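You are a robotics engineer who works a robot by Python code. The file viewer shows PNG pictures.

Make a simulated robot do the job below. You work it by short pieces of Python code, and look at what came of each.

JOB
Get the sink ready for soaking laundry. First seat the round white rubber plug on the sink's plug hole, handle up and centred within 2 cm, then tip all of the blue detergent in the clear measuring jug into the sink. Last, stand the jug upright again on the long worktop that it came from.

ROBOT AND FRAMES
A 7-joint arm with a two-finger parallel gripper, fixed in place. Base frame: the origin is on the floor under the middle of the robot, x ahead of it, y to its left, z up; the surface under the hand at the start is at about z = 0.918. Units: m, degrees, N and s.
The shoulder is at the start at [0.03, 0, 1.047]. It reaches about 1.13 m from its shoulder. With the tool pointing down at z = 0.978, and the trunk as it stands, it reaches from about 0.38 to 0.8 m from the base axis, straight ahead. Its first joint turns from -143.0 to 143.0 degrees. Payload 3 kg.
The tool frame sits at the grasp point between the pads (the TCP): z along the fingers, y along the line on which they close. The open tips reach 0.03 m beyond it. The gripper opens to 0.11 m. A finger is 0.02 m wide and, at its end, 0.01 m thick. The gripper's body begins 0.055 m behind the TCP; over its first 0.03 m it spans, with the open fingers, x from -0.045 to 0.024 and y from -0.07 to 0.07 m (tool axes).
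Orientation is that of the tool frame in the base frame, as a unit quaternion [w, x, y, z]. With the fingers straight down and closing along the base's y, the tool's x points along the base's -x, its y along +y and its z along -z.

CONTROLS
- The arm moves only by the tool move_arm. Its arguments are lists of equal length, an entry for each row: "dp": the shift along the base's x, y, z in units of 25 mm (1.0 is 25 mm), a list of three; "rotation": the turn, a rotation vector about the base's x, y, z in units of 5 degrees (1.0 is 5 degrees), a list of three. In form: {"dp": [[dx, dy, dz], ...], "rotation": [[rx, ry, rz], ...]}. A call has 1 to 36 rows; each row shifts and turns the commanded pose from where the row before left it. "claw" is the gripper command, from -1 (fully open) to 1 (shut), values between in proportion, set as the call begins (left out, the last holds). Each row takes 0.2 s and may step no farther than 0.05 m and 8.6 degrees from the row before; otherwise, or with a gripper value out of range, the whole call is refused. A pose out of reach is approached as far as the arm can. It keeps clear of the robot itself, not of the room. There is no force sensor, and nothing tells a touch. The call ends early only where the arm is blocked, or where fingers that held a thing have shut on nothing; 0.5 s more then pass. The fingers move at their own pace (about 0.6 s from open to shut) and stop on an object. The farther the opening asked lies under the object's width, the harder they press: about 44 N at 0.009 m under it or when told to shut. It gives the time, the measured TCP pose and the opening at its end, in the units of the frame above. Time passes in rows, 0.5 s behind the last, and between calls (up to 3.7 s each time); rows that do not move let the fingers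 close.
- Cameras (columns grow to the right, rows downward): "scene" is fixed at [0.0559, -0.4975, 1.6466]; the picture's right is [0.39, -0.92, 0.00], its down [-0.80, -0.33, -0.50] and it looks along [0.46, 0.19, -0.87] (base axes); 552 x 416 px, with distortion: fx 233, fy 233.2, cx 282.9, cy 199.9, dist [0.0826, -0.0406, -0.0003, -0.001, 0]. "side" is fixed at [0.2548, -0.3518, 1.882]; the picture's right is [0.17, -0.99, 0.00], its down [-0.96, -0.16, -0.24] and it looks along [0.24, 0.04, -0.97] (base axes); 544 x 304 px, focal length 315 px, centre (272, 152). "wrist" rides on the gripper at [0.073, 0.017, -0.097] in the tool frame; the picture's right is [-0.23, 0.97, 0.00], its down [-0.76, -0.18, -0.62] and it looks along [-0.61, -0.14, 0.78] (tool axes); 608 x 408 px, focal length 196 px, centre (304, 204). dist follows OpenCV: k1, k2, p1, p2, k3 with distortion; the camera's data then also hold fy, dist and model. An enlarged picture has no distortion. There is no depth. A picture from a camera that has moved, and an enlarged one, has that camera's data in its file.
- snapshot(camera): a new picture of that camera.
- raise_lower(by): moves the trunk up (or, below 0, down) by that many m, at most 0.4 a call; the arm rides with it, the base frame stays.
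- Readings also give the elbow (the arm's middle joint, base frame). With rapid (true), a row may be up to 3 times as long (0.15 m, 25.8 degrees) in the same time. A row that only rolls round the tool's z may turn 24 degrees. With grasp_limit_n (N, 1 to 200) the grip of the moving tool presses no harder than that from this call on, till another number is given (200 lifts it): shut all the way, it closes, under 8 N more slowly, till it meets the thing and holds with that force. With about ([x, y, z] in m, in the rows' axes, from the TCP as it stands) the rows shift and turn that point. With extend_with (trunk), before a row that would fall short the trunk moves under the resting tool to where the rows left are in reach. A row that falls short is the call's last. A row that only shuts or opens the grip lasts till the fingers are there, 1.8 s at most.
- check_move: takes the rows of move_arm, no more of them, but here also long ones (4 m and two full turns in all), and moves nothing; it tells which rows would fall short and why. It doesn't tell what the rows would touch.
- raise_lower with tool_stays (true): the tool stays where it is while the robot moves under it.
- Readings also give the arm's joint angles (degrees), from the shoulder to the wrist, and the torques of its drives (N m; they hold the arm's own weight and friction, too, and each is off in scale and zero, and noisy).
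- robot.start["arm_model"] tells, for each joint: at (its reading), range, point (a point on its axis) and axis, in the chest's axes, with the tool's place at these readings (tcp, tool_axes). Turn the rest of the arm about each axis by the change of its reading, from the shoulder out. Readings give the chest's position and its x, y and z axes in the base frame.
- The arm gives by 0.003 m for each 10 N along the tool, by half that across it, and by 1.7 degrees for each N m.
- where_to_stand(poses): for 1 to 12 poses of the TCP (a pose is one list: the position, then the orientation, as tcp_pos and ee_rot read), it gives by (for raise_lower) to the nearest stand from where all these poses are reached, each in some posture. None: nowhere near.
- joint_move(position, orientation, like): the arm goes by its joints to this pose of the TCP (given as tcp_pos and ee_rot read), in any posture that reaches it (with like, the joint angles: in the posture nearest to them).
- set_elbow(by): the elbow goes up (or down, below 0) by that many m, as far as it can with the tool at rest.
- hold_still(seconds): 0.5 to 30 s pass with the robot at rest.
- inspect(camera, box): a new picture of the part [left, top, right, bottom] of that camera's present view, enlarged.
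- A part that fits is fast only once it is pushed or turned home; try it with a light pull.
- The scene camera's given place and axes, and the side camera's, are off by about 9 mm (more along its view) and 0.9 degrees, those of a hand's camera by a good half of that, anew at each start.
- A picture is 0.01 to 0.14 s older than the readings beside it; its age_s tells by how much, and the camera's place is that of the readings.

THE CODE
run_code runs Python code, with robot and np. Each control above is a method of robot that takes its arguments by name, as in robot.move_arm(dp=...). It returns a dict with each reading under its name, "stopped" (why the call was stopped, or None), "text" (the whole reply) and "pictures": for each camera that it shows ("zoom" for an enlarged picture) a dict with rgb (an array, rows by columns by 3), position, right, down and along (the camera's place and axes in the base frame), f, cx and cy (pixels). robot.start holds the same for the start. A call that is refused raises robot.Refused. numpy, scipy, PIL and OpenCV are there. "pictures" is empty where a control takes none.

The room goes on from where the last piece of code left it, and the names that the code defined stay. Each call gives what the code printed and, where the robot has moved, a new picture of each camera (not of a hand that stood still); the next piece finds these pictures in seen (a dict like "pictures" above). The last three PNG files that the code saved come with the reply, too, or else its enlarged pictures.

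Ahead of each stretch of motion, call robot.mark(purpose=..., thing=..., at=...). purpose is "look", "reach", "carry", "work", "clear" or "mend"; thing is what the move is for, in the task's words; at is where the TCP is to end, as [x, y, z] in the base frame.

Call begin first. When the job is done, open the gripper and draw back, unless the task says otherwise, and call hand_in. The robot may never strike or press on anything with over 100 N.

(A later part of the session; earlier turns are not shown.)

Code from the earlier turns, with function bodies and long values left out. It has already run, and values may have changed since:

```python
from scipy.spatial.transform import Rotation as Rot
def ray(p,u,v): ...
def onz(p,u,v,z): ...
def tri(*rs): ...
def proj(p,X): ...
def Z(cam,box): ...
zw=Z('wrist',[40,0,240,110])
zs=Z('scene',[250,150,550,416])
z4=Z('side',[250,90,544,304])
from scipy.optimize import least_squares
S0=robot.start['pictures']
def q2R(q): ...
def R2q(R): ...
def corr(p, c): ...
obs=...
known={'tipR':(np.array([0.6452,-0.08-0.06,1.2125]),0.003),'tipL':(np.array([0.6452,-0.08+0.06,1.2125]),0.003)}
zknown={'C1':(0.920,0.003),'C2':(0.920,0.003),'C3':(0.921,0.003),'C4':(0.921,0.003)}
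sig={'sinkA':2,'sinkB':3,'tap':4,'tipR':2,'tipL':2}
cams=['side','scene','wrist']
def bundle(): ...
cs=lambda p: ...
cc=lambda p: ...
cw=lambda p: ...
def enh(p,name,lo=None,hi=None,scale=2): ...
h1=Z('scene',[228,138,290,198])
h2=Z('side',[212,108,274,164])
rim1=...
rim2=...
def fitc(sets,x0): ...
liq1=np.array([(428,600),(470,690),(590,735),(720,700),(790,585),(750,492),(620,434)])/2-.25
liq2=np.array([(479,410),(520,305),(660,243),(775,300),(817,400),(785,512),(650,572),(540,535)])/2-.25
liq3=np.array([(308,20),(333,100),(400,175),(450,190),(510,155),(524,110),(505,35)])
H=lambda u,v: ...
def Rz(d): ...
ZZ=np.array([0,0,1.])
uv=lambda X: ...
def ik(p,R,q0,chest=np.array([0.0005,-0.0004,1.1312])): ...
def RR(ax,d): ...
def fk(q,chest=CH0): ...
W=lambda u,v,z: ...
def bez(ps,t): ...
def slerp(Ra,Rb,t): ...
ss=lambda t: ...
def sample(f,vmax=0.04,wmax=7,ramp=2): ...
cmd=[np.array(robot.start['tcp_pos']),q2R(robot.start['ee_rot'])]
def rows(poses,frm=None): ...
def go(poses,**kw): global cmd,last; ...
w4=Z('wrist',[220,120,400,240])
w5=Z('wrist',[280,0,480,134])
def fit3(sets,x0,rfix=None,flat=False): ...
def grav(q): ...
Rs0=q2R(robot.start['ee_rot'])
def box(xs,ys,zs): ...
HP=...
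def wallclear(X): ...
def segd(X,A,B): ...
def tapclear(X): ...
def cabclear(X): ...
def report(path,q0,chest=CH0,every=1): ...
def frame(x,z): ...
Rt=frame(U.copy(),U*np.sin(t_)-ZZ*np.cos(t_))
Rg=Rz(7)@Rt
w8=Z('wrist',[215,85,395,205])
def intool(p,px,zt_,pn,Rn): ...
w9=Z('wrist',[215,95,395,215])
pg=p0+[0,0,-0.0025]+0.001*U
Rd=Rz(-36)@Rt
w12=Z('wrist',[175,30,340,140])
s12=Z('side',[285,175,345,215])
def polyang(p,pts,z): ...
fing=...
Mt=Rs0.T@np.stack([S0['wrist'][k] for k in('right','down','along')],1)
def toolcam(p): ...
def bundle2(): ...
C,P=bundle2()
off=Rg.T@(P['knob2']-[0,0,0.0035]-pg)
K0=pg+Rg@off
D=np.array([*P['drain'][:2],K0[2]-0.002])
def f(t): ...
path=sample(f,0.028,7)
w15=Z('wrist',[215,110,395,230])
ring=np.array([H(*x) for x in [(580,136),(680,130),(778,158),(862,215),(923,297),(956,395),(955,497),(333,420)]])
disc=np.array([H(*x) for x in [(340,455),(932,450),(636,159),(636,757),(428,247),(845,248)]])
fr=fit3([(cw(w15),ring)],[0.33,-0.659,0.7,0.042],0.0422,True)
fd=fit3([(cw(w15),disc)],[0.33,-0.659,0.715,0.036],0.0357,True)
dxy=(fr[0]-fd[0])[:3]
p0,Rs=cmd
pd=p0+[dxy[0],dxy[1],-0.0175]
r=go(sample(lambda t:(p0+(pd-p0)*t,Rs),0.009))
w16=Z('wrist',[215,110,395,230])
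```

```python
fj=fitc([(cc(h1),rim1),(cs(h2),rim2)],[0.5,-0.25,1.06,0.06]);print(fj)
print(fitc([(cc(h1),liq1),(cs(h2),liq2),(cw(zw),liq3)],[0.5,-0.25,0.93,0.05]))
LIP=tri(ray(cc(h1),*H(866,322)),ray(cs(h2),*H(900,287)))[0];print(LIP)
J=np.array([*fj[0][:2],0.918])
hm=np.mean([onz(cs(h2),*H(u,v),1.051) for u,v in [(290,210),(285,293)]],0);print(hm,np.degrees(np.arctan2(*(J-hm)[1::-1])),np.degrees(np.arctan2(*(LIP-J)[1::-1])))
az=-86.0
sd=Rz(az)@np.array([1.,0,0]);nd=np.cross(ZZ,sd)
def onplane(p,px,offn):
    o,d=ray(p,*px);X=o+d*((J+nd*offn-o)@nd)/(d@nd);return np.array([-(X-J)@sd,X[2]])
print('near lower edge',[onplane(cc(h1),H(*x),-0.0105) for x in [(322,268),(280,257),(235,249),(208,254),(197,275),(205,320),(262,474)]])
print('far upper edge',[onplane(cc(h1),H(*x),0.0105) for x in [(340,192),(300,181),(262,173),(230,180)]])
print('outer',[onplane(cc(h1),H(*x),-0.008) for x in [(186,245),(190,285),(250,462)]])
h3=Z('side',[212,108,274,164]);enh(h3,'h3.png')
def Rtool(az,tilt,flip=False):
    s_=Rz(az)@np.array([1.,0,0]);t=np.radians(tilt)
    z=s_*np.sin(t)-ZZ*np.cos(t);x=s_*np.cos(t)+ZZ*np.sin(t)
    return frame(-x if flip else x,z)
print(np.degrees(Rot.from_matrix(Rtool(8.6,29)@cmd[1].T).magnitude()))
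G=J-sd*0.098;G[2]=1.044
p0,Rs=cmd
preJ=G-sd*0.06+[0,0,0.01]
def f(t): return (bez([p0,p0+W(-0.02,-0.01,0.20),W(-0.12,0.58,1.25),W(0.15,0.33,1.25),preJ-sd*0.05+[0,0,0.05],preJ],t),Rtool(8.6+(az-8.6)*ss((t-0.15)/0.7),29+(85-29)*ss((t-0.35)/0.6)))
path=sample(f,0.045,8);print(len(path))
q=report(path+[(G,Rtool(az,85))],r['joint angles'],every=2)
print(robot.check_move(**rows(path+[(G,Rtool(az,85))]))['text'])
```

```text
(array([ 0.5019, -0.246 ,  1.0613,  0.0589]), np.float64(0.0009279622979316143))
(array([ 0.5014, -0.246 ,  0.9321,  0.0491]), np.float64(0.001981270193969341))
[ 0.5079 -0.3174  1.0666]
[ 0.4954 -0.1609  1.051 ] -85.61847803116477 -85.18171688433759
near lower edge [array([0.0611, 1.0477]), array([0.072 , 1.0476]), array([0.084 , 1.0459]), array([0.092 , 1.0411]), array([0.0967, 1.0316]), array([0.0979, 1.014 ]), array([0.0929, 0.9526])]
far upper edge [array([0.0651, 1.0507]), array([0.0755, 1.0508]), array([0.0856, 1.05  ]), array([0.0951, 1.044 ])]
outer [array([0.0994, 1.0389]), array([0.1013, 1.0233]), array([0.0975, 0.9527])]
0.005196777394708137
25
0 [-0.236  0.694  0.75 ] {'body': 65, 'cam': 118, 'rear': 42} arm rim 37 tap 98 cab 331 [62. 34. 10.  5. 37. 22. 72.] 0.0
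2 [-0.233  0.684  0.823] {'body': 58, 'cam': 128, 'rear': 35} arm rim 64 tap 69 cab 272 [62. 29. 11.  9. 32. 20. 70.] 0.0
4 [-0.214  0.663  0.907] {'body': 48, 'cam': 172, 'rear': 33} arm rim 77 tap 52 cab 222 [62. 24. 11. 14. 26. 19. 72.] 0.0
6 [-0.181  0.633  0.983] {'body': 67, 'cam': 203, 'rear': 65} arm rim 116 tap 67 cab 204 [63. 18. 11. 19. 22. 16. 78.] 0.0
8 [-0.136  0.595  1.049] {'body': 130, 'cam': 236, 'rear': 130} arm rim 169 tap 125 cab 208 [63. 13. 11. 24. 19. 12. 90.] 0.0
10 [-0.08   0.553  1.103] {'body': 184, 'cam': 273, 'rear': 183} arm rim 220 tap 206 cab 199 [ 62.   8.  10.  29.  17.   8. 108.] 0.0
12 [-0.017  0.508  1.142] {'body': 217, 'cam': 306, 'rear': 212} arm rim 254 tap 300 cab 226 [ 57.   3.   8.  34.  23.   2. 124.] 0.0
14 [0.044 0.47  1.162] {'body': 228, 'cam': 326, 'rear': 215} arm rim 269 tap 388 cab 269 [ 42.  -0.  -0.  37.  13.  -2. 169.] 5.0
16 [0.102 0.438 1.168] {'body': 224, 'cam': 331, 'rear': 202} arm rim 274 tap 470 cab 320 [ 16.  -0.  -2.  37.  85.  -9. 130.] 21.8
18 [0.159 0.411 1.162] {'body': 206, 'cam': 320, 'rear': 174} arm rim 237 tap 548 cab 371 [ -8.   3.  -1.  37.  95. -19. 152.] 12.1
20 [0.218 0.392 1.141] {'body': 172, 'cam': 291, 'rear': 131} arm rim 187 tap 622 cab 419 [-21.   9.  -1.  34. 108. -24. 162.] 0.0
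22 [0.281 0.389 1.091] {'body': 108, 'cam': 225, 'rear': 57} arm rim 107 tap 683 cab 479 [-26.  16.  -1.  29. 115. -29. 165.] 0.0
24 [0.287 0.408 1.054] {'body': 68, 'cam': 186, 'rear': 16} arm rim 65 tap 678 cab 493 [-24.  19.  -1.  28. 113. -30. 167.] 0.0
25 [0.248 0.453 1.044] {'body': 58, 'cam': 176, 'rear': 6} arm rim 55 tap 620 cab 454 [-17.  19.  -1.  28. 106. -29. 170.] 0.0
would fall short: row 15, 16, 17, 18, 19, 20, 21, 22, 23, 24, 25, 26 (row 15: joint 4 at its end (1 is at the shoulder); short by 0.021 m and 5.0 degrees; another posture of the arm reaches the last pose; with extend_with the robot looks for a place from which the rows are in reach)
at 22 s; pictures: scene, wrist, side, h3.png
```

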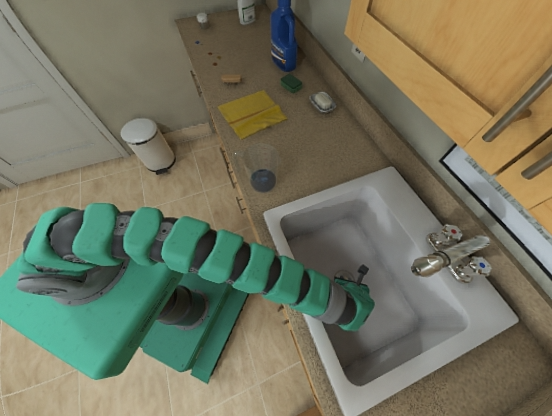

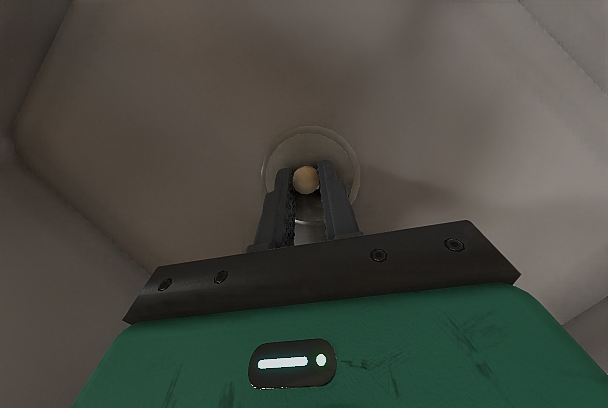

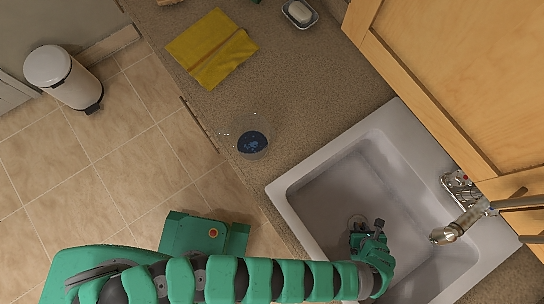

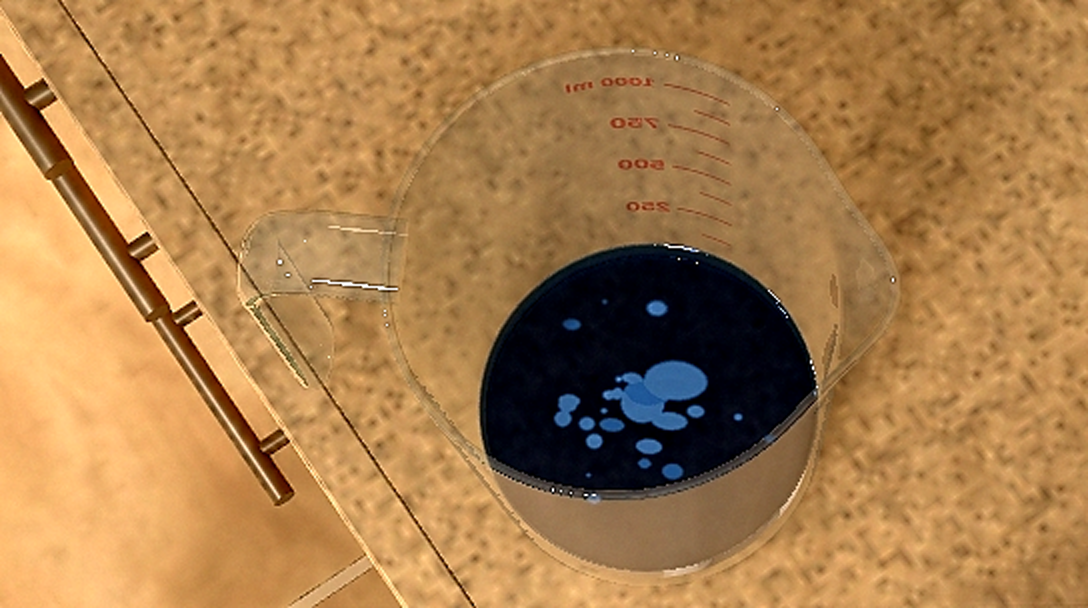

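```python
az=-85.5;sd=Rz(az)@np.array([1.,0,0]);nd=np.cross(ZZ,sd)
J=np.array([0.5017,-0.246,0.918])
T0=86
G=J-sd*0.099;G[2]=1.044;RG=Rtool(az,T0)
preJ=G-RG[:,2]*0.05+[0,0,0.004]
def jugclear(X): return np.hypot(max(0,np.hypot(*(X-J)[:2])-0.065),max(0,X[2]-1.068))
FP=np.array(box([-0.01,0.01],[-0.045,-0.03,0.03,0.045],[0.03,-0.02]))
p0,Rs=cmd
p1=p0+[0,0,0.003]
def f(t):
    a_,t_=bez([(8.6,29),(8.6,26),(-35,0),(-80,-5),(az,50),(az,T0),(az,T0)],t)
    return (bez([p1,p1+W(-0.01,-0.02,0.16),W(-0.14,0.62,1.10),W(-0.03,0.62,1.28),W(0.26,0.55,1.24),preJ-sd*0.03+[0,0,0.07],preJ],t),Rtool(a_,t_))
pathJ=sample(f,0.045,8);print(len(pathJ))
q=report(pathJ+[(G,RG)],r['joint angles'],every=2)
print('jug',[int(1000*min(jugclear(p+R@x) for x in np.vstack([FP]+list(HP.values())))) for p,R in pathJ])
lipT=RG.T@(LIP-G)
JP=np.array([RG.T@(J+[rr*np.cos(a_),rr*np.sin(a_),zz]-G) for rr,zz in((0.052,0),(0.054,0.035),(0.056,0.07),(0.058,0.105),(0.061,0.145)) for a_ in np.linspace(0,2*np.pi,16,endpoint=False)]+[lipT])
def lippose(L,a_,tilt):
    R_=Rtool(a_,T0-tilt);return (L-R_@lipT,R_)
AZP=-146
L1=W(-0.15,0.635,1.06);L2=W(-0.165,0.635,0.985);L3=W(-0.14,0.635,0.935)
def fcarry(t):
    return lippose(bez([LIP,LIP+[0,0,0.10],W(0.0,0.61,1.18),W(-0.13,0.635,1.14),L1],t),az+(AZP-az)*ss((t-0.12)/0.75),45*np.clip((t-0.55)/0.45,0,1)**1.6)
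def fpour(t):
    tl=45+77*t
    return lippose(np.array([np.interp(tl,[45,80,122],[L1[i],L2[i],L3[i]]) for i in range(3)]),AZP,tl)
pc=sample(fcarry,0.035,7);pp=sample(fpour,0.03,6)
q=report(pc+pp,q,every=2)
print('jug-rim',[int(1000*min(wallclear(p+R@x) for x in JP)) for p,R in pc+pp])
print(robot.check_move(**rows(pathJ+[(G,RG)]))['text'])
print(robot.check_move(**rows(pathJ[2::3]+[(G,RG)]+pc[1::2]+pp[1::2]+pp[-1:]))['text'])
```

```text
24
0 [-0.235  0.693  0.753] {'body': 64, 'cam': 119, 'rear': 41} arm rim 38 tap 96 cab 327 [61. 33. 11.  5. 36. 21. 72.] 0.0
2 [-0.229  0.682  0.824] {'body': 57, 'cam': 126, 'rear': 31} arm rim 66 tap 66 cab 263 [60. 28. 11. 11. 29. 18. 76.] 0.0
4 [-0.205  0.667  0.907] {'body': 58, 'cam': 156, 'rear': 34} arm rim 87 tap 52 cab 205 [59. 22. 11. 15. 16. 15. 95.] 0.0
6 [-0.169  0.651  0.984] {'body': 94, 'cam': 210, 'rear': 94} arm rim 140 tap 67 cab 166 [ 56.  18.  10.  19.   2.  14. 123.] 0.0
8 [-0.121  0.635  1.055] {'body': 158, 'cam': 251, 'rear': 167} arm rim 199 tap 115 cab 137 [ 52.  14.   9.  21.  -9.  14. 152.] 0.0
10 [-0.061  0.615  1.114] {'body': 210, 'cam': 285, 'rear': 225} arm rim 250 tap 193 cab 132 [ 53.  11.   2.  23.  -1.  14. 172.] 0.0
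12 [0.009 0.591 1.159] {'body': 249, 'cam': 319, 'rear': 258} arm rim 285 tap 287 cab 124 [ 60.   7. -19.  25.  43.  14. 172.] 0.0
14 [0.086 0.56  1.183] {'body': 262, 'cam': 347, 'rear': 259} arm rim 293 tap 390 cab 163 [ 52.   2. -36.  28.  81.  16. 172.] 17.6
16 [0.159 0.524 1.184] {'body': 247, 'cam': 349, 'rear': 230} arm rim 255 tap 486 cab 226 [ 22.   3. -32.  34.  92.   6. 172.] 46.2
18 [0.22  0.484 1.165] {'body': 209, 'cam': 324, 'rear': 178} arm rim 234 tap 569 cab 309 [  5.   8. -23.  29. 154. -14. 118.] 0.0
20 [0.267 0.441 1.126] {'body': 152, 'cam': 271, 'rear': 107} arm rim 162 tap 637 cab 409 [ -5.  13. -25.  28. 148. -20. 139.] 0.0
22 [0.283 0.412 1.066] {'body': 80, 'cam': 197, 'rear': 27} arm rim 76 tap 672 cab 482 [ -7.  18. -26.  27. 145. -25. 153.] 0.0
24 [0.248 0.452 1.044] {'body': 57, 'cam': 174, 'rear': 5} arm rim 53 tap 621 cab 457 [ -1.  19. -26.  27. 139. -23. 159.] 0.0
jug [336, 332, 321, 306, 287, 266, 244, 221, 195, 167, 146, 127, 105, 91, 86, 88, 87, 82, 73, 59, 50, 55, 59, 56]
0 [0.248 0.452 1.055] {'body': 68, 'cam': 185, 'rear': 16} arm rim 64 tap 620 cab 449 [ -2.  18. -26.  28. 139. -23. 158.] 0.0
2 [0.225 0.46  1.103] {'body': 117, 'cam': 233, 'rear': 64} arm rim 112 tap 599 cab 401 [ -2.  16. -26.  29. 139. -22. 154.] 0.0
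4 [0.197 0.5   1.127] {'body': 140, 'cam': 257, 'rear': 87} arm rim 135 tap 572 cab 337 [ 11.  16. -25.  25. 142. -26. 144.] 0.0
6 [0.17  0.543 1.13 ] {'body': 143, 'cam': 260, 'rear': 91} arm rim 139 tap 540 cab 288 [ 23.  18. -24.  20. 141. -32. 137.] 0.0
8 [0.135 0.589 1.127] {'body': 141, 'cam': 258, 'rear': 89} arm rim 138 tap 481 cab 241 [ 35.  22. -23.  14. 135. -38. 131.] 0.0
10 [0.095 0.631 1.133] {'body': 155, 'cam': 273, 'rear': 107} arm rim 160 tap 420 cab 176 [ 24.  24.  -8.  11. 124. -39. 125.] 0.0
12 [0.053 0.657 1.145] {'body': 179, 'cam': 297, 'rear': 140} arm rim 196 tap 361 cab 127 [ 23.  24.  -2.   7. 125. -39. 117.] 0.0
14 [0.016 0.662 1.157] {'body': 207, 'cam': 318, 'rear': 180} arm rim 235 tap 315 cab 60 [ 29.  21.  -2.   9. 134. -36. 116.] 0.0
16 [-0.01   0.66   1.164] {'body': 228, 'cam': 328, 'rear': 212} arm rim 262 tap 282 cab 26 [ 34.  19.  -2.  10. 143. -34. 114.] 0.0
18 [-0.02   0.659  1.165] {'body': 234, 'cam': 331, 'rear': 223} arm rim 270 tap 270 cab 25 [ 35.  18.  -2.  11. 146. -33. 113.] 0.0
20 [-0.045  0.655  1.165] {'body': 246, 'cam': 336, 'rear': 245} arm rim 283 tap 238 cab 24 [ 40.  17.  -1.  12. 154. -30. 109.] 0.0
22 [-0.078  0.65   1.16 ] {'body': 254, 'cam': 333, 'rear': 266} arm rim 292 tap 195 cab 27 [ 47.  16.  -0.  13. 163. -28. 101.] 0.0
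24 [-0.115  0.644  1.149] {'body': 262, 'cam': 309, 'rear': 279} arm rim 301 tap 149 cab 40 [ 45.  15.   8.  13. 164. -27.  93.] 0.0
26 [-0.142  0.637  1.142] {'body': 253, 'cam': 286, 'rear': 299} arm rim 295 tap 115 cab 55 [ 39.  16.  17.  11. 164. -28.  83.] 0.0
28 [-0.17   0.631  1.127] {'body': 230, 'cam': 252, 'rear': 314} arm rim 270 tap 84 cab 84 [ 23.  17.  30.   5. 164. -33.  69.] 4.7
30 [-0.197  0.624  1.105] {'body': 198, 'cam': 206, 'rear': 302} arm rim 233 tap 56 cab 126 [ 23.  15.  35.   6. 164. -31.  64.] 29.0
32 [-0.21   0.621  1.092] {'body': 179, 'cam': 179, 'rear': 291} arm rim 216 tap 44 cab 142 [ 26.  14.  36.   8. 164. -30.  63.] 41.8
jug-rim [-225, 5, 32, 48, 55, 58, 59, 57, 54, 51, 49, 48, 47, 46, 47, 45, 44, 43, 43, 41, 39, 38, 39, 41, 44, 49, 56, 63, 71, 77, 71, 67, 65]
would fall short: row 15, 16, 17, 18, 19, 20, 21, 22, 23, 24, 25 (row 15: joint 3, 7 at its end (1 is at the shoulder); short by 0.032 m and 6.0 degrees; another posture of the arm reaches the last pose; with extend_with the robot looks for a place from which the rows are in reach)
would fall short: row 5, 6, 7, 8, 9, 10, 11, 12, 13, 14, 15, 16, 17, 18, 19, 20, 24, 25, 26 (row 5: joint 3, 7 at its end (1 is at the shoulder); short by 0.032 m and 6.0 degrees; another posture of the arm reaches the last pose; with extend_with the robot looks for a place from which the rows are in reach)
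at 22 s; pictures: scene, wrist, side
```

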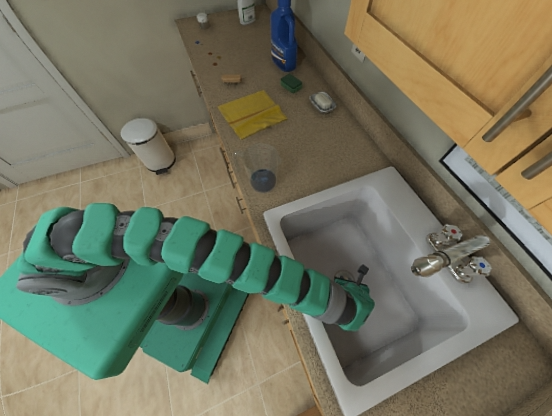

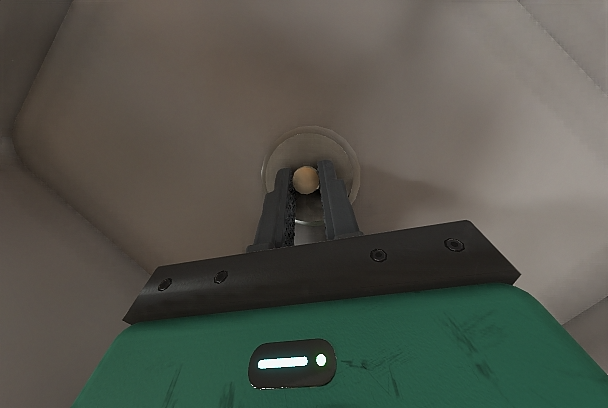

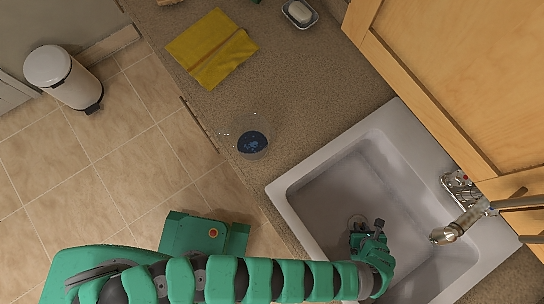

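```python
qnow=np.array(r['joint angles'])
for flip in (False,True):
  for T0_ in (86,78,70):
    for q3 in (-12,0,12):
        qq,e=ik(G,Rtool(az,T0_,flip),np.array([-17-q3*0.6,19,q3,28,-74,29,160 if flip else -10.]))
        print(flip,T0_,qq.round(0),round(e,1),round(np.degrees(Rot.from_matrix(Rtool(az,T0_,flip)@cmd[1].T).magnitude())))
```

```text
False 86 [-11.  19. -11.  28. -62.  26. -12.] 0.0 106
False 86 [-18.  19.  -0.  29. -76.  29.  -8.] 0.0 106
False 86 [-25.  18.  11.  29. -90.  33.  -8.] 0.0 106
False 78 [-11.  17. -11.  29. -61.  23. -15.] 0.0 103
False 78 [-17.  17.   0.  29. -76.  27. -11.] 0.0 103
False 78 [-23.  17.  11.  29. -90.  31. -11.] 0.0 103
False 70 [ -9.  16. -11.  29. -60.  21. -19.] 0.0 101
False 70 [-15.  16.   0.  30. -75.  25. -15.] 0.0 101
False 70 [-21.  15.  11.  30. -90.  29. -14.] 0.0 101
True 86 [-11.  19. -11.  28. -61.  26. 168.] 0.0 134
True 86 [-18.  19.  -0.  29. -76.  29. 172.] 0.0 134
True 86 [-20.  19.   4.  29. -81.  31. 172.] 0.0 134
True 78 [-10.  17. -11.  29. -61.  23. 165.] 0.0 128
True 78 [-17.  17.   0.  29. -76.  27. 169.] 0.0 128
True 78 [-23.  17.  11.  29. -90.  31. 169.] 0.0 128
True 70 [ -9.  16. -11.  29. -60.  21. 161.] 0.0 123
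True 70 [-15.  16.   0.  30. -75.  25. 165.] 0.0 123
True 70 [-21.  15.  11.  30. -90.  29. 166.] 0.0 123
at 22 s; pictures: none, as the robot has not moved
```

```python
from scipy.spatial.transform import Slerp
T0=84;RG=Rtool(az,T0);G=J-sd*0.099;G[2]=1.045;preJ=G-RG[:,2]*0.05+[0,0,0.004]
lipT=RG.T@(LIP-G)
JP=np.array([RG.T@(J+[rr*np.cos(a_),rr*np.sin(a_),zz]-G) for rr,zz in((0.052,0),(0.054,0.035),(0.056,0.07),(0.058,0.105),(0.061,0.145)) for a_ in np.linspace(0,2*np.pi,16,endpoint=False)]+[lipT])
qa,_=ik(p1,Rs,qnow);qd,_=ik(preJ,RG,np.array([-20,19,-4,28,-66,29,-12.]))
ctrl=[p1,p1+W(-0.01,-0.02,0.16),W(-0.13,0.61,1.08),W(-0.03,0.62,1.28),W(0.26,0.55,1.24),preJ-sd*0.03+[0,0,0.07],preJ]
ts=np.linspace(0,1,61);Rl=[];qq=qa.copy()
for t in ts:
    qq[2]=qa[2]+(qd[2]-qa[2])*t;qq[4]=qa[4]+(qd[4]-qa[4])*bez([0,0,0.45,0.45,0.7,1,1],t);qq[6]=qa[6]+(qd[6]-qa[6])*bez([0,0,0.8,1,1,1,1],t)
    qq[5]=bez([qa[5],18,14,14,20,qd[5]-3,qd[5]],t)
    def res(x):
        qq[[0,1,3]]=x;return fk(qq)[0]-bez(ctrl,t)
    qq[[0,1,3]]=least_squares(res,qq[[0,1,3]],xtol=1e-12,ftol=1e-12,gtol=1e-12).x
    Rl.append(fk(qq)[1])
sl=Slerp(ts,Rot.from_matrix(Rl))
pathJ=sample(lambda t:(bez(ctrl,t),sl(t).as_matrix()),0.045,8.4,1);print(len(pathJ))
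q=report(pathJ+[(G,RG)],qnow,every=2)
print('jug',[int(1000*min(jugclear(p+R@x) for x in np.vstack([FP]+list(HP.values())))) for p,R in pathJ])
AZP=-140
L1=W(-0.15,0.622,1.055);L2=W(-0.16,0.622,0.975);L3=W(-0.13,0.622,0.925)
def fcarry(t):
    return lippose(bez([LIP,LIP+[0,0,0.10],W(0.0,0.60,1.18),W(-0.13,0.622,1.14),L1],t),az+(AZP-az)*ss((t-0.15)/0.85),45*np.clip((t-0.5)/0.5,0,1)**1.6)
pc=sample(fcarry,0.035,7);pp=sample(fpour,0.03,6)
q=report(pc+pp,q,every=2)
print('jug-rim',[int(1000*min(wallclear(p+R@x) for x in JP)) for p,R in pc+pp])
print(robot.check_move(**rows(pathJ[-36:]))['text'])
print(robot.check_move(**rows(pathJ[2::3]+[(G,RG)]+pc[1::2]+pp[1::2]+pp[-1:]))['text'])
```

```text
37
0 [-0.235  0.692  0.761] {'body': 63, 'cam': 121, 'rear': 38} arm rim 38 tap 96 cab 323 [62. 33. 11.  6. 37. 21. 71.] 0.0
2 [-0.222  0.676  0.847] {'body': 53, 'cam': 145, 'rear': 35} arm rim 66 tap 61 cab 256 [62. 27. 11. 11. 30. 20. 62.] 0.0
4 [-0.201  0.664  0.909] {'body': 57, 'cam': 159, 'rear': 59} arm rim 86 tap 44 cab 208 [60. 23. 11. 14. 22. 19. 52.] 0.0
6 [-0.178  0.653  0.958] {'body': 73, 'cam': 165, 'rear': 91} arm rim 118 tap 52 cab 178 [59. 20. 11. 16. 14. 18. 44.] 0.0
8 [-0.152  0.643  1.001] {'body': 105, 'cam': 180, 'rear': 140} arm rim 154 tap 54 cab 153 [56. 18. 11. 18.  7. 17. 36.] 0.0
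10 [-0.124  0.633  1.041] {'body': 139, 'cam': 198, 'rear': 192} arm rim 188 tap 76 cab 134 [53. 15. 11. 19. -1. 17. 29.] 0.0
12 [-0.092  0.623  1.077] {'body': 174, 'cam': 218, 'rear': 241} arm rim 220 tap 121 cab 127 [50. 13. 10. 20. -8. 17. 23.] 0.0
14 [-0.057  0.612  1.109] {'body': 211, 'cam': 240, 'rear': 281} arm rim 249 tap 174 cab 122 [ 45.  11.  10.  21. -15.  17.  17.] 0.0
16 [-0.018  0.599  1.137] {'body': 241, 'cam': 262, 'rear': 295} arm rim 271 tap 232 cab 105 [ 40.  10.   9.  22. -21.  17.  11.] 0.0
18 [0.024 0.584 1.16 ] {'body': 255, 'cam': 282, 'rear': 314} arm rim 291 tap 290 cab 98 [ 34.   8.   9.  23. -28.  18.   7.] 0.0
20 [0.068 0.567 1.176] {'body': 264, 'cam': 299, 'rear': 321} arm rim 305 tap 355 cab 112 [ 26.   8.   8.  23. -34.  19.   2.] 0.0
22 [0.113 0.547 1.184] {'body': 266, 'cam': 310, 'rear': 314} arm rim 309 tap 409 cab 134 [ 18.   7.   8.  24. -41.  20.  -1.] 0.0
24 [0.157 0.525 1.184] {'body': 252, 'cam': 315, 'rear': 294} arm rim 303 tap 467 cab 189 [ 10.   7.   7.  25. -47.  22.  -4.] 0.0
26 [0.196 0.501 1.176] {'body': 229, 'cam': 313, 'rear': 262} arm rim 285 tap 527 cab 241 [  1.   8.   7.  25. -53.  23.  -6.] 0.0
28 [0.23  0.477 1.161] {'body': 201, 'cam': 303, 'rear': 219} arm rim 257 tap 582 cab 283 [ -7.   9.   6.  26. -58.  25.  -8.] 0.0
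30 [0.256 0.453 1.141] {'body': 169, 'cam': 286, 'rear': 171} arm rim 219 tap 631 cab 335 [-14.  10.   6.  27. -64.  26.  -9.] 0.0
32 [0.274 0.433 1.117] {'body': 137, 'cam': 262, 'rear': 119} arm rim 174 tap 657 cab 392 [-20.  12.   5.  27. -69.  28. -10.] 0.0
34 [0.283 0.416 1.087] {'body': 104, 'cam': 228, 'rear': 66} arm rim 121 tap 668 cab 448 [-25.  15.   5.  28. -73.  29. -11.] 0.0
36 [0.28  0.414 1.054] {'body': 70, 'cam': 187, 'rear': 18} arm rim 68 tap 668 cab 485 [-27.  18.   5.  28. -76.  31. -11.] 0.0
37 [0.248 0.452 1.045] {'body': 60, 'cam': 178, 'rear': 9} arm rim 59 tap 620 cab 452 [-21.  18.   5.  29. -82.  30.  -9.] 0.0
jug [334, 328, 320, 311, 300, 277, 255, 236, 220, 207, 197, 186, 178, 173, 152, 132, 114, 98, 85, 75, 70, 70, 71, 70, 67, 63, 58, 52, 48, 48, 48, 50, 53, 56, 59, 59, 56]
0 [0.248 0.452 1.056] {'body': 72, 'cam': 189, 'rear': 20} arm rim 70 tap 619 cab 446 [-20.  18.   5.  29. -82.  30. -10.] 0.0
2 [0.221 0.457 1.105] {'body': 121, 'cam': 238, 'rear': 69} arm rim 119 tap 596 cab 400 [-18.  15.   5.  31. -83.  31. -12.] 0.0
4 [0.173 0.491 1.13 ] {'body': 146, 'cam': 263, 'rear': 94} arm rim 144 tap 553 cab 332 [-10.  15.   5.  29. -80.  32. -19.] 0.0
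6 [0.133 0.534 1.131] {'body': 148, 'cam': 266, 'rear': 98} arm rim 149 tap 509 cab 281 [ -3.  16.   5.  25. -76.  33. -29.] 0.0
8 [0.097 0.574 1.14 ] {'body': 165, 'cam': 284, 'rear': 119} arm rim 174 tap 449 cab 224 [  4.  17.   6.  21. -70.  33. -40.] 0.0
10 [0.059 0.606 1.149] {'body': 186, 'cam': 303, 'rear': 149} arm rim 206 tap 390 cab 167 [ 10.  18.   6.  17. -63.  32. -51.] 0.0
12 [0.021 0.627 1.157] {'body': 209, 'cam': 319, 'rear': 184} arm rim 239 tap 333 cab 95 [ 17.  17.   6.  15. -55.  32. -59.] 0.0
14 [-0.009  0.632  1.16 ] {'body': 226, 'cam': 325, 'rear': 213} arm rim 261 tap 292 cab 65 [ 22.  16.   7.  14. -48.  30. -64.] 0.0
16 [-0.019  0.632  1.161] {'body': 232, 'cam': 327, 'rear': 223} arm rim 268 tap 279 cab 60 [ 24.  16.   7.  15. -45.  29. -66.] 0.0
18 [-0.042  0.63   1.159] {'body': 242, 'cam': 330, 'rear': 244} arm rim 279 tap 248 cab 53 [ 29.  14.   8.  15. -38.  28. -72.] 0.0
20 [-0.075  0.628  1.152] {'body': 249, 'cam': 319, 'rear': 262} arm rim 285 tap 205 cab 54 [ 37.  14.   8.  15. -28.  26. -81.] 0.0
22 [-0.11   0.625  1.139] {'body': 250, 'cam': 294, 'rear': 273} arm rim 290 tap 160 cab 62 [ 44.  14.   9.  15. -17.  25. -93.] 0.0
24 [-0.137  0.623  1.132] {'body': 240, 'cam': 271, 'rear': 291} arm rim 281 tap 126 cab 72 [  51.   15.   10.   14.   -6.   26. -104.] 0.0
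26 [-0.164  0.62   1.117] {'body': 217, 'cam': 238, 'rear': 301} arm rim 258 tap 92 cab 91 [  57.   17.   10.   13.    6.   28. -113.] 0.0
28 [-0.19   0.617  1.095] {'body': 186, 'cam': 192, 'rear': 289} arm rim 224 tap 59 cab 113 [  63.   19.   11.   11.   17.   31. -121.] 0.0
30 [-0.202  0.616  1.081] {'body': 167, 'cam': 167, 'rear': 279} arm rim 203 tap 47 cab 128 [  66.   21.   11.    9.   22.   33. -124.] 0.0
jug-rim [-225, 6, 33, 51, 58, 58, 55, 52, 50, 49, 49, 49, 47, 45, 42, 41, 40, 37, 33, 31, 30, 30, 32, 37, 43, 51, 58, 61, 56, 52, 50]
every row is in reach
every row is in reach
at 22 s; pictures: scene, wrist, side
```

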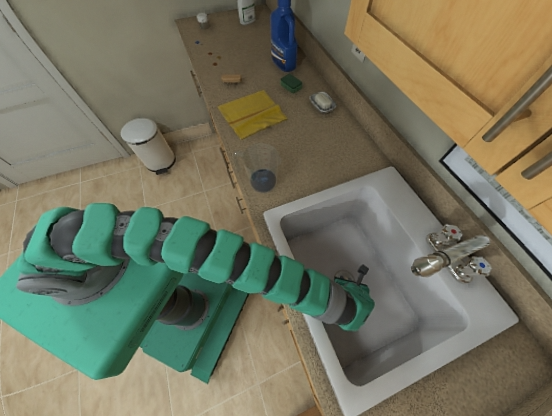

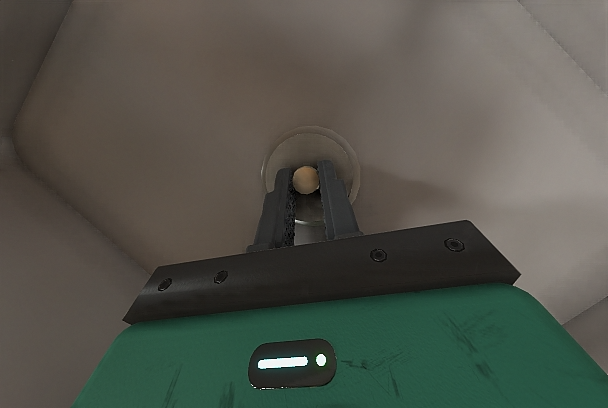

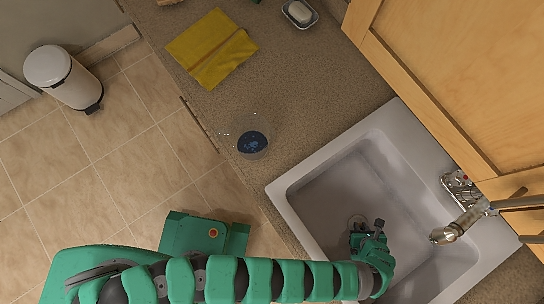

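```python
ctrl=[p1,p1+W(0.01,-0.02,0.15),W(-0.105,0.605,1.06),W(-0.03,0.62,1.29),W(0.26,0.55,1.25),preJ-sd*0.03+[0,0,0.07],preJ]
Rl=[];qq=qa.copy()
for t in ts:
    qq[2]=qa[2]+(qd[2]-qa[2])*t;qq[4]=qa[4]+(qd[4]-qa[4])*bez([0,0,0.45,0.45,0.7,1,1],t);qq[6]=qa[6]+(qd[6]-qa[6])*bez([0,0.1,0.8,1,1,1,1],t)
    qq[5]=bez([qa[5],18,14,14,20,qd[5]-3,qd[5]],t)
    def res(x):
        qq[[0,1,3]]=x;return fk(qq)[0]-bez(ctrl,t)
    qq[[0,1,3]]=least_squares(res,qq[[0,1,3]],xtol=1e-12,ftol=1e-12,gtol=1e-12).x
    Rl.append(fk(qq)[1])
Rl[0]=Rs;Rl[-1]=RG
sl=Slerp(ts,Rot.from_matrix(Rl))
pathJ=sample(lambda t:(bez(ctrl,t),sl(t).as_matrix()),0.047,8.5,1);print(len(pathJ))
q=report(pathJ[:12],qnow,every=2)
mn=min(wallclear(p+R@x) for p,R in pathJ[:15] for x in np.vstack(list(HP.values())))
ck=robot.check_move(**rows(pathJ[-36:]))['text'];print(mn,ck)
assert len(pathJ)<=36 and mn>0.025 and ck.startswith('every')
robot.mark(purpose='clear',thing='round white rubber plug',at=p1.tolist())
r=go([(p1,Rs),(p1,Rs)],claw=-0.1)
if r['width']>0.05:
    robot.mark(purpose='reach',thing='clear measuring jug',at=G.tolist())
    r=go(pathJ)
    w17=Z('wrist',[185,60,425,220]);enh(w17,'w17.png')
    s17=Z('side',[190,100,290,170]);enh(s17,'s17.png')
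    c17=Z('scene',[320,260,368,300]);enh(c17,'c17.png',20,170)
```

```text
36
0 [-0.232  0.691  0.761] {'body': 62, 'cam': 122, 'rear': 39} arm rim 38 tap 95 cab 322 [62. 33. 11.  6. 37. 21. 70.] 0.0
2 [-0.21   0.675  0.846] {'body': 54, 'cam': 150, 'rear': 40} arm rim 67 tap 60 cab 253 [61. 27. 11. 11. 30. 20. 58.] 0.0
4 [-0.186  0.662  0.905] {'body': 58, 'cam': 150, 'rear': 65} arm rim 84 tap 46 cab 207 [59. 23. 11. 14. 21. 18. 48.] 0.0
6 [-0.161  0.651  0.954] {'body': 73, 'cam': 156, 'rear': 95} arm rim 116 tap 64 cab 176 [57. 20. 11. 16. 13. 18. 40.] 0.0
8 [-0.135  0.64   0.998] {'body': 102, 'cam': 173, 'rear': 145} arm rim 152 tap 60 cab 152 [55. 18. 11. 18.  6. 17. 32.] 0.0
10 [-0.105  0.63   1.04 ] {'body': 138, 'cam': 194, 'rear': 197} arm rim 187 tap 88 cab 133 [52. 15. 10. 19. -2. 17. 26.] 0.0
11 [-0.09   0.625  1.059] {'body': 158, 'cam': 205, 'rear': 223} arm rim 205 tap 113 cab 128 [50. 14. 10. 20. -5. 17. 23.] 0.0
0.037591328979757144 every row is in reach
stopped None t 23.1 tcp [0.3215, -0.6592, 0.7413] err [0.0008 0.0005 0.0029] rot err [ 0.21 -0.03  0.23] w 0.0607
 q [61.5, 34.1, 10.4, 4.7, 37.2, 21.8, 71.7] tau [-1.5, -29.76, -0.16, -5.13, 1.32, 0.29, -0.08] chest [0.001, -0.0005, 1.1294]
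stopped None t 30.8 tcp [0.4914, -0.0966, 1.0551] err [0.0014 0.0011 0.0009] rot err [-0.21  0.14  0.39] w 0.0607
 q [-5.3, 17.5, -28.4, 26.7, -30.9, 23.7, -29.0] tau [-2.43, -18.71, -1.12, 2.95, -1.48, 1.04, -0.02] chest [0.0003, -0.001, 1.1289]
at 31 s; pictures: scene, wrist, side, w17.png, s17.png, c17.png
```

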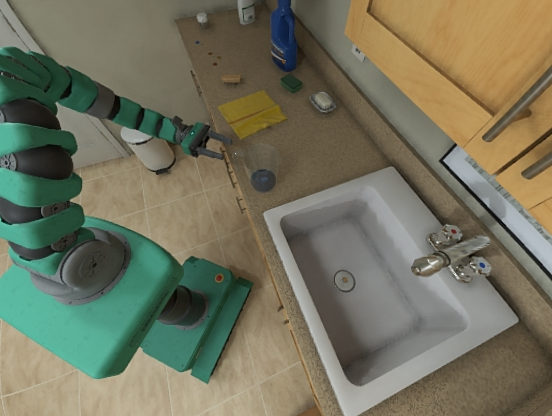

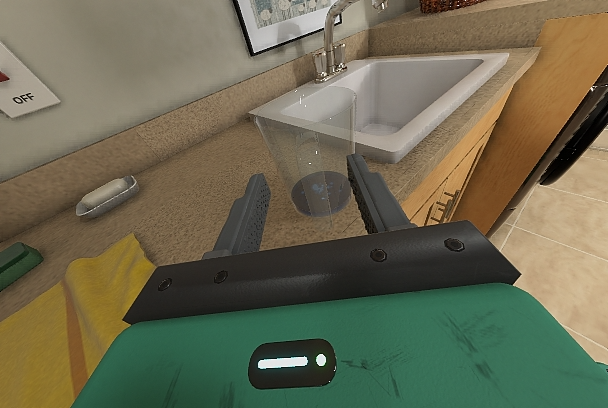

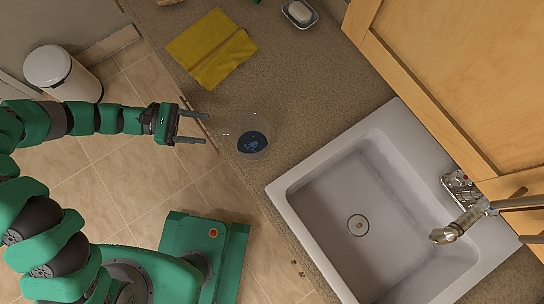

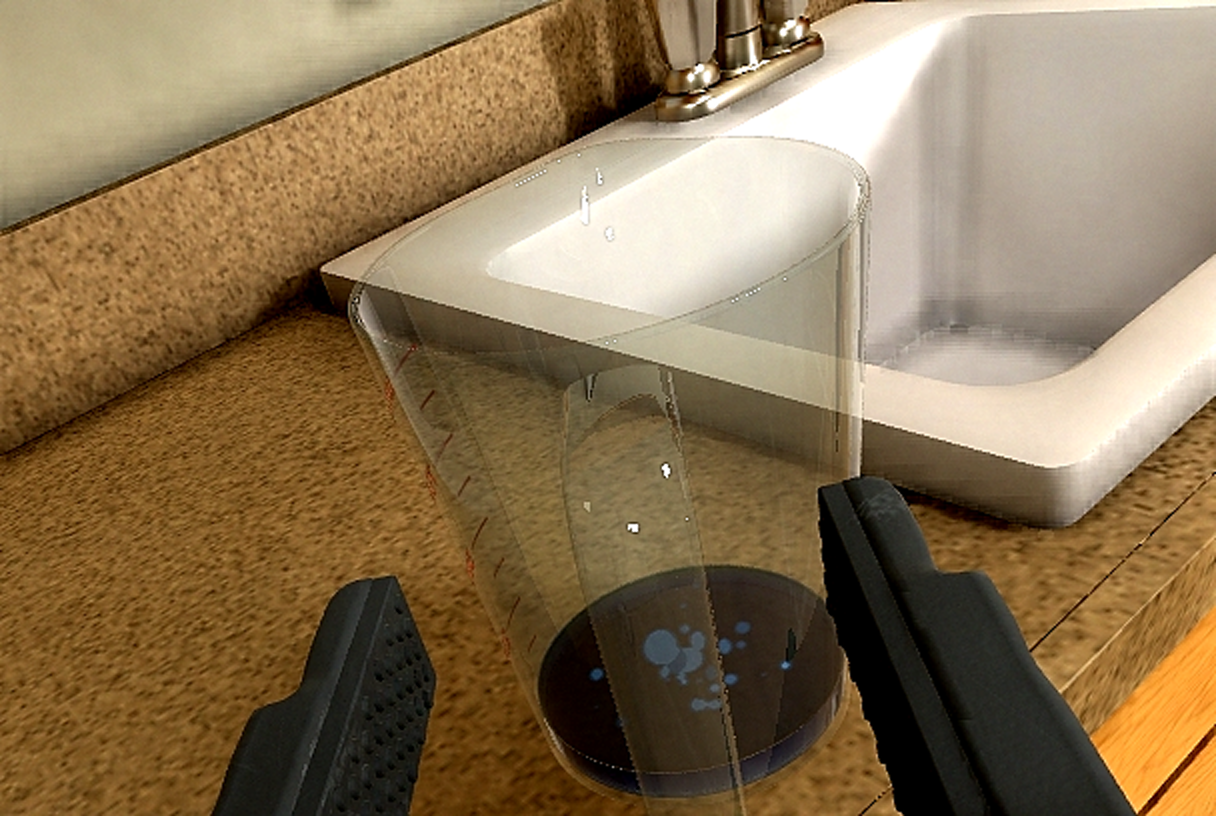

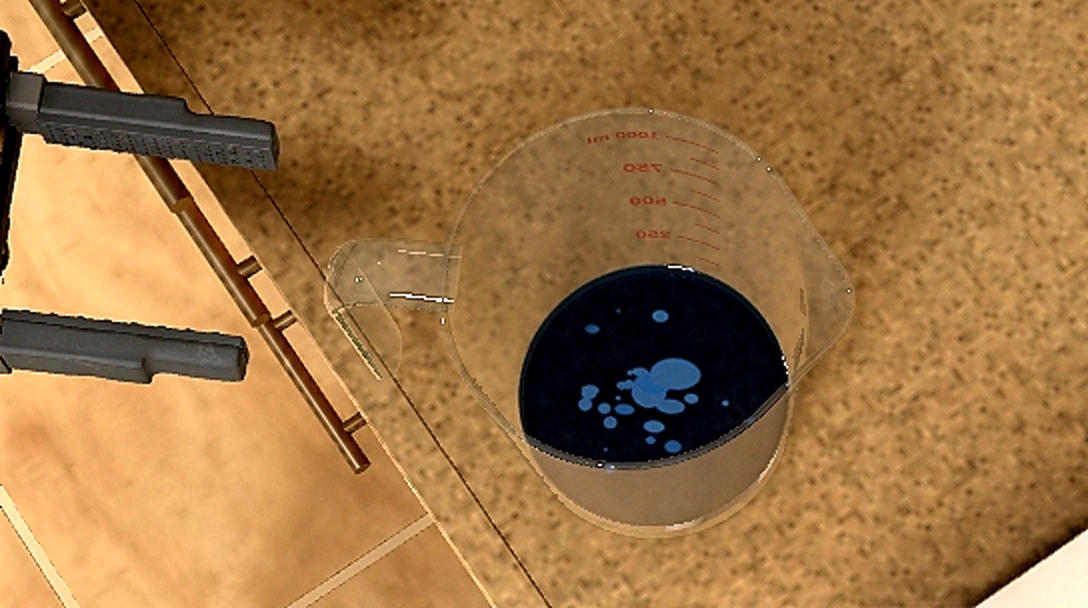

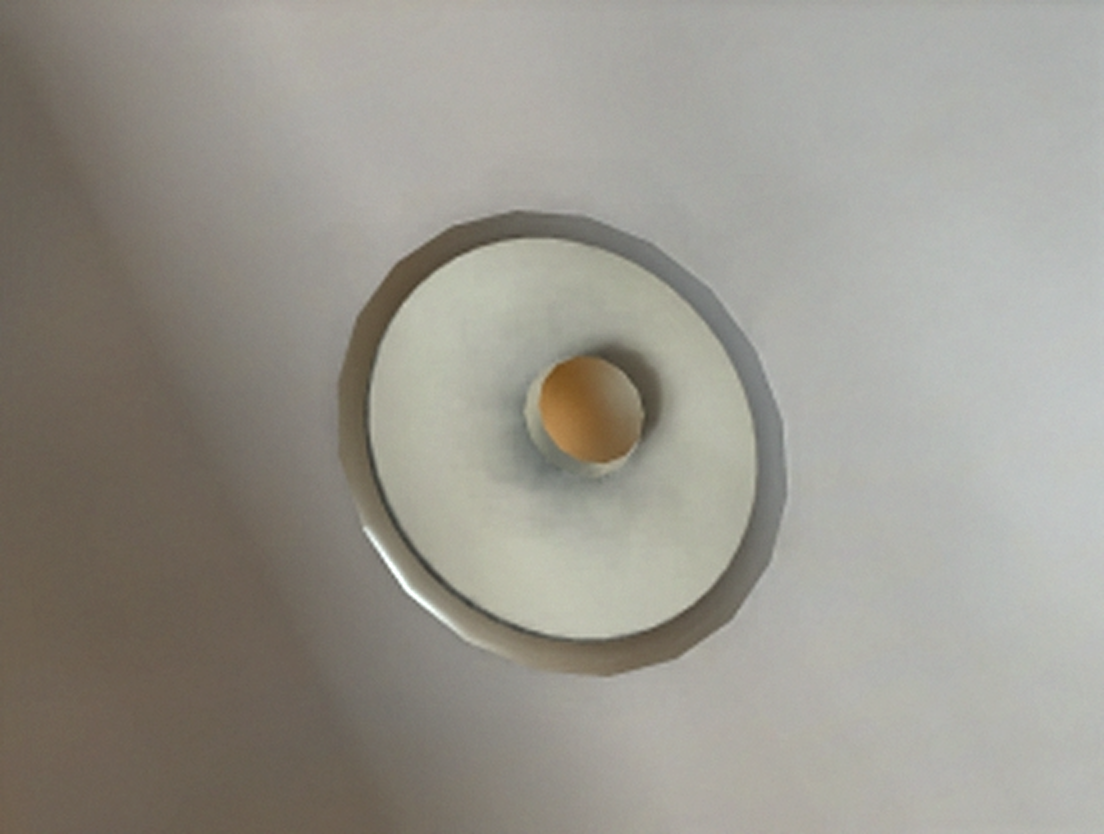

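```python
pn=cmd[0];Rn=q2R(r['ee_rot'])
print(w17['position'],pn+Rn@[0.0732,0.017,-0.0968])
hl=tri(ray(cw(w17),*H(566,388)),ray(cs(s17),*H(452,244)),ray(cc(h1),*H(340,192)));hr=tri(ray(cw(w17),*H(672,368)),ray(cs(s17),*H(443,311)),ray(cc(h1),*H(320,262)))
for h in (hl,hr): print(h,(h[0]-J)@sd,(h[0]-J)@nd)
tl=tri(ray(cw(w17),*H(395,576)),ray(cs(s17),*H(273,146)));tr_=tri(ray(cw(w17),*H(819,488)),ray(cs(s17),*H(246,336)))
for h,y in ((tl,-0.031),(tr_,0.031)): print(h,(h[0]-J)@sd,(h[0]-J)@nd,h[0]-(pn+Rn@[0.0095,y,0.03]))
rw=np.array([H(*x) for x in [(352,305),(400,245),(420,347),(530,349),(640,330),(750,293),(835,245),(866,190),(820,146)]])
print(fitc([(cc(h1),rim1),(cs(h2),rim2),(cw(w17),rw)],[0.5,-0.25,1.06,0.06]))
print('sink corner',uv(onz(cw(w17),*H(321,268),0.944)),tri(ray(cw(w17),*H(1055,467)),ray(cs(z4),147.5,141),ray(cc(zs),61,96)),tri(ray(cw(w17),*H(321,268)),ray(cc(zs),253,25)))
```

```text
[ 0.466  -0.0085  1.1372] [ 0.4657 -0.0106  1.1369]
(array([ 0.5052, -0.1853,  1.0558]), [np.float64(0.0009538075080684715), np.float64(0.003001591564114921), np.float64(0.0024513925263160118)]) -0.060225421923125924 0.008230328602962696
(array([ 0.4846, -0.1883,  1.0541]), [np.float64(0.0004417268198978718), np.float64(0.0010213796612294475), np.float64(0.0006718154464544956)]) -0.05886981449214196 -0.0125097459186382
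(array([ 0.5266, -0.1257,  1.0598]), [np.float64(0.002015169220332357), np.float64(0.002015169220332285)]) -0.11800037084871313 0.034248686603712844 [ 0.003   0.0001 -0.0008]
(array([ 0.4634, -0.1305,  1.0603]), [np.float64(0.0017512889250425362), np.float64(0.0017512889250425334)]) -0.11811201091808454 -0.029096817660505585 [ 0.0016  0.0005 -0.0004]
(array([ 0.5009, -0.2462,  1.062 ,  0.0587]), np.float64(0.002701377393658666))
sink corner [0.0632 0.9861 0.944 ] (array([ 0.3741, -0.3095,  0.9385]), [np.float64(0.0021411866261543968), np.float64(0.0022832404067313476), np.float64(0.00014988793030930694)]) (array([ 0.743 , -0.6724,  0.9394]), [np.float64(0.0004168744737335107), np.float64(0.0004168744737335843)])
at 31 s; pictures: none, as the robot has not moved
```

```python
G=G-nd*0.0033+[0,0,0.002]
J=J-nd*0.0025;LIP=LIP-nd*0.0025
p0,Rs=cmd
robot.mark(purpose='reach',thing='clear measuring jug',at=G.tolist())
r=go(sample(lambda t:(p0+(G-p0)*t,RG),0.02))
w18=Z('wrist',[185,70,425,230]);enh(w18,'w18.png')
s18=Z('side',[190,100,290,170]);enh(s18,'s18.png')
c18=Z('scene',[215,130,290,198]);enh(c18,'c18.png');
```

```text
stopped None t 32.7 tcp [0.4905, -0.1467, 1.0476] err [-0.0001  0.0009  0.0006] rot err [-0.04  0.11 -0.02] w 0.0607
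 q [-1.5, 17.7, -27.5, 27.9, -37.3, 22.0, -24.3] tau [-1.67, -21.66, -0.2, 2.92, -1.0, 1.25, 0.08] chest [0.0011, 0.0012, 1.1279]
at 33 s; pictures: scene, wrist, side, w18.png, s18.png, c18.png
```

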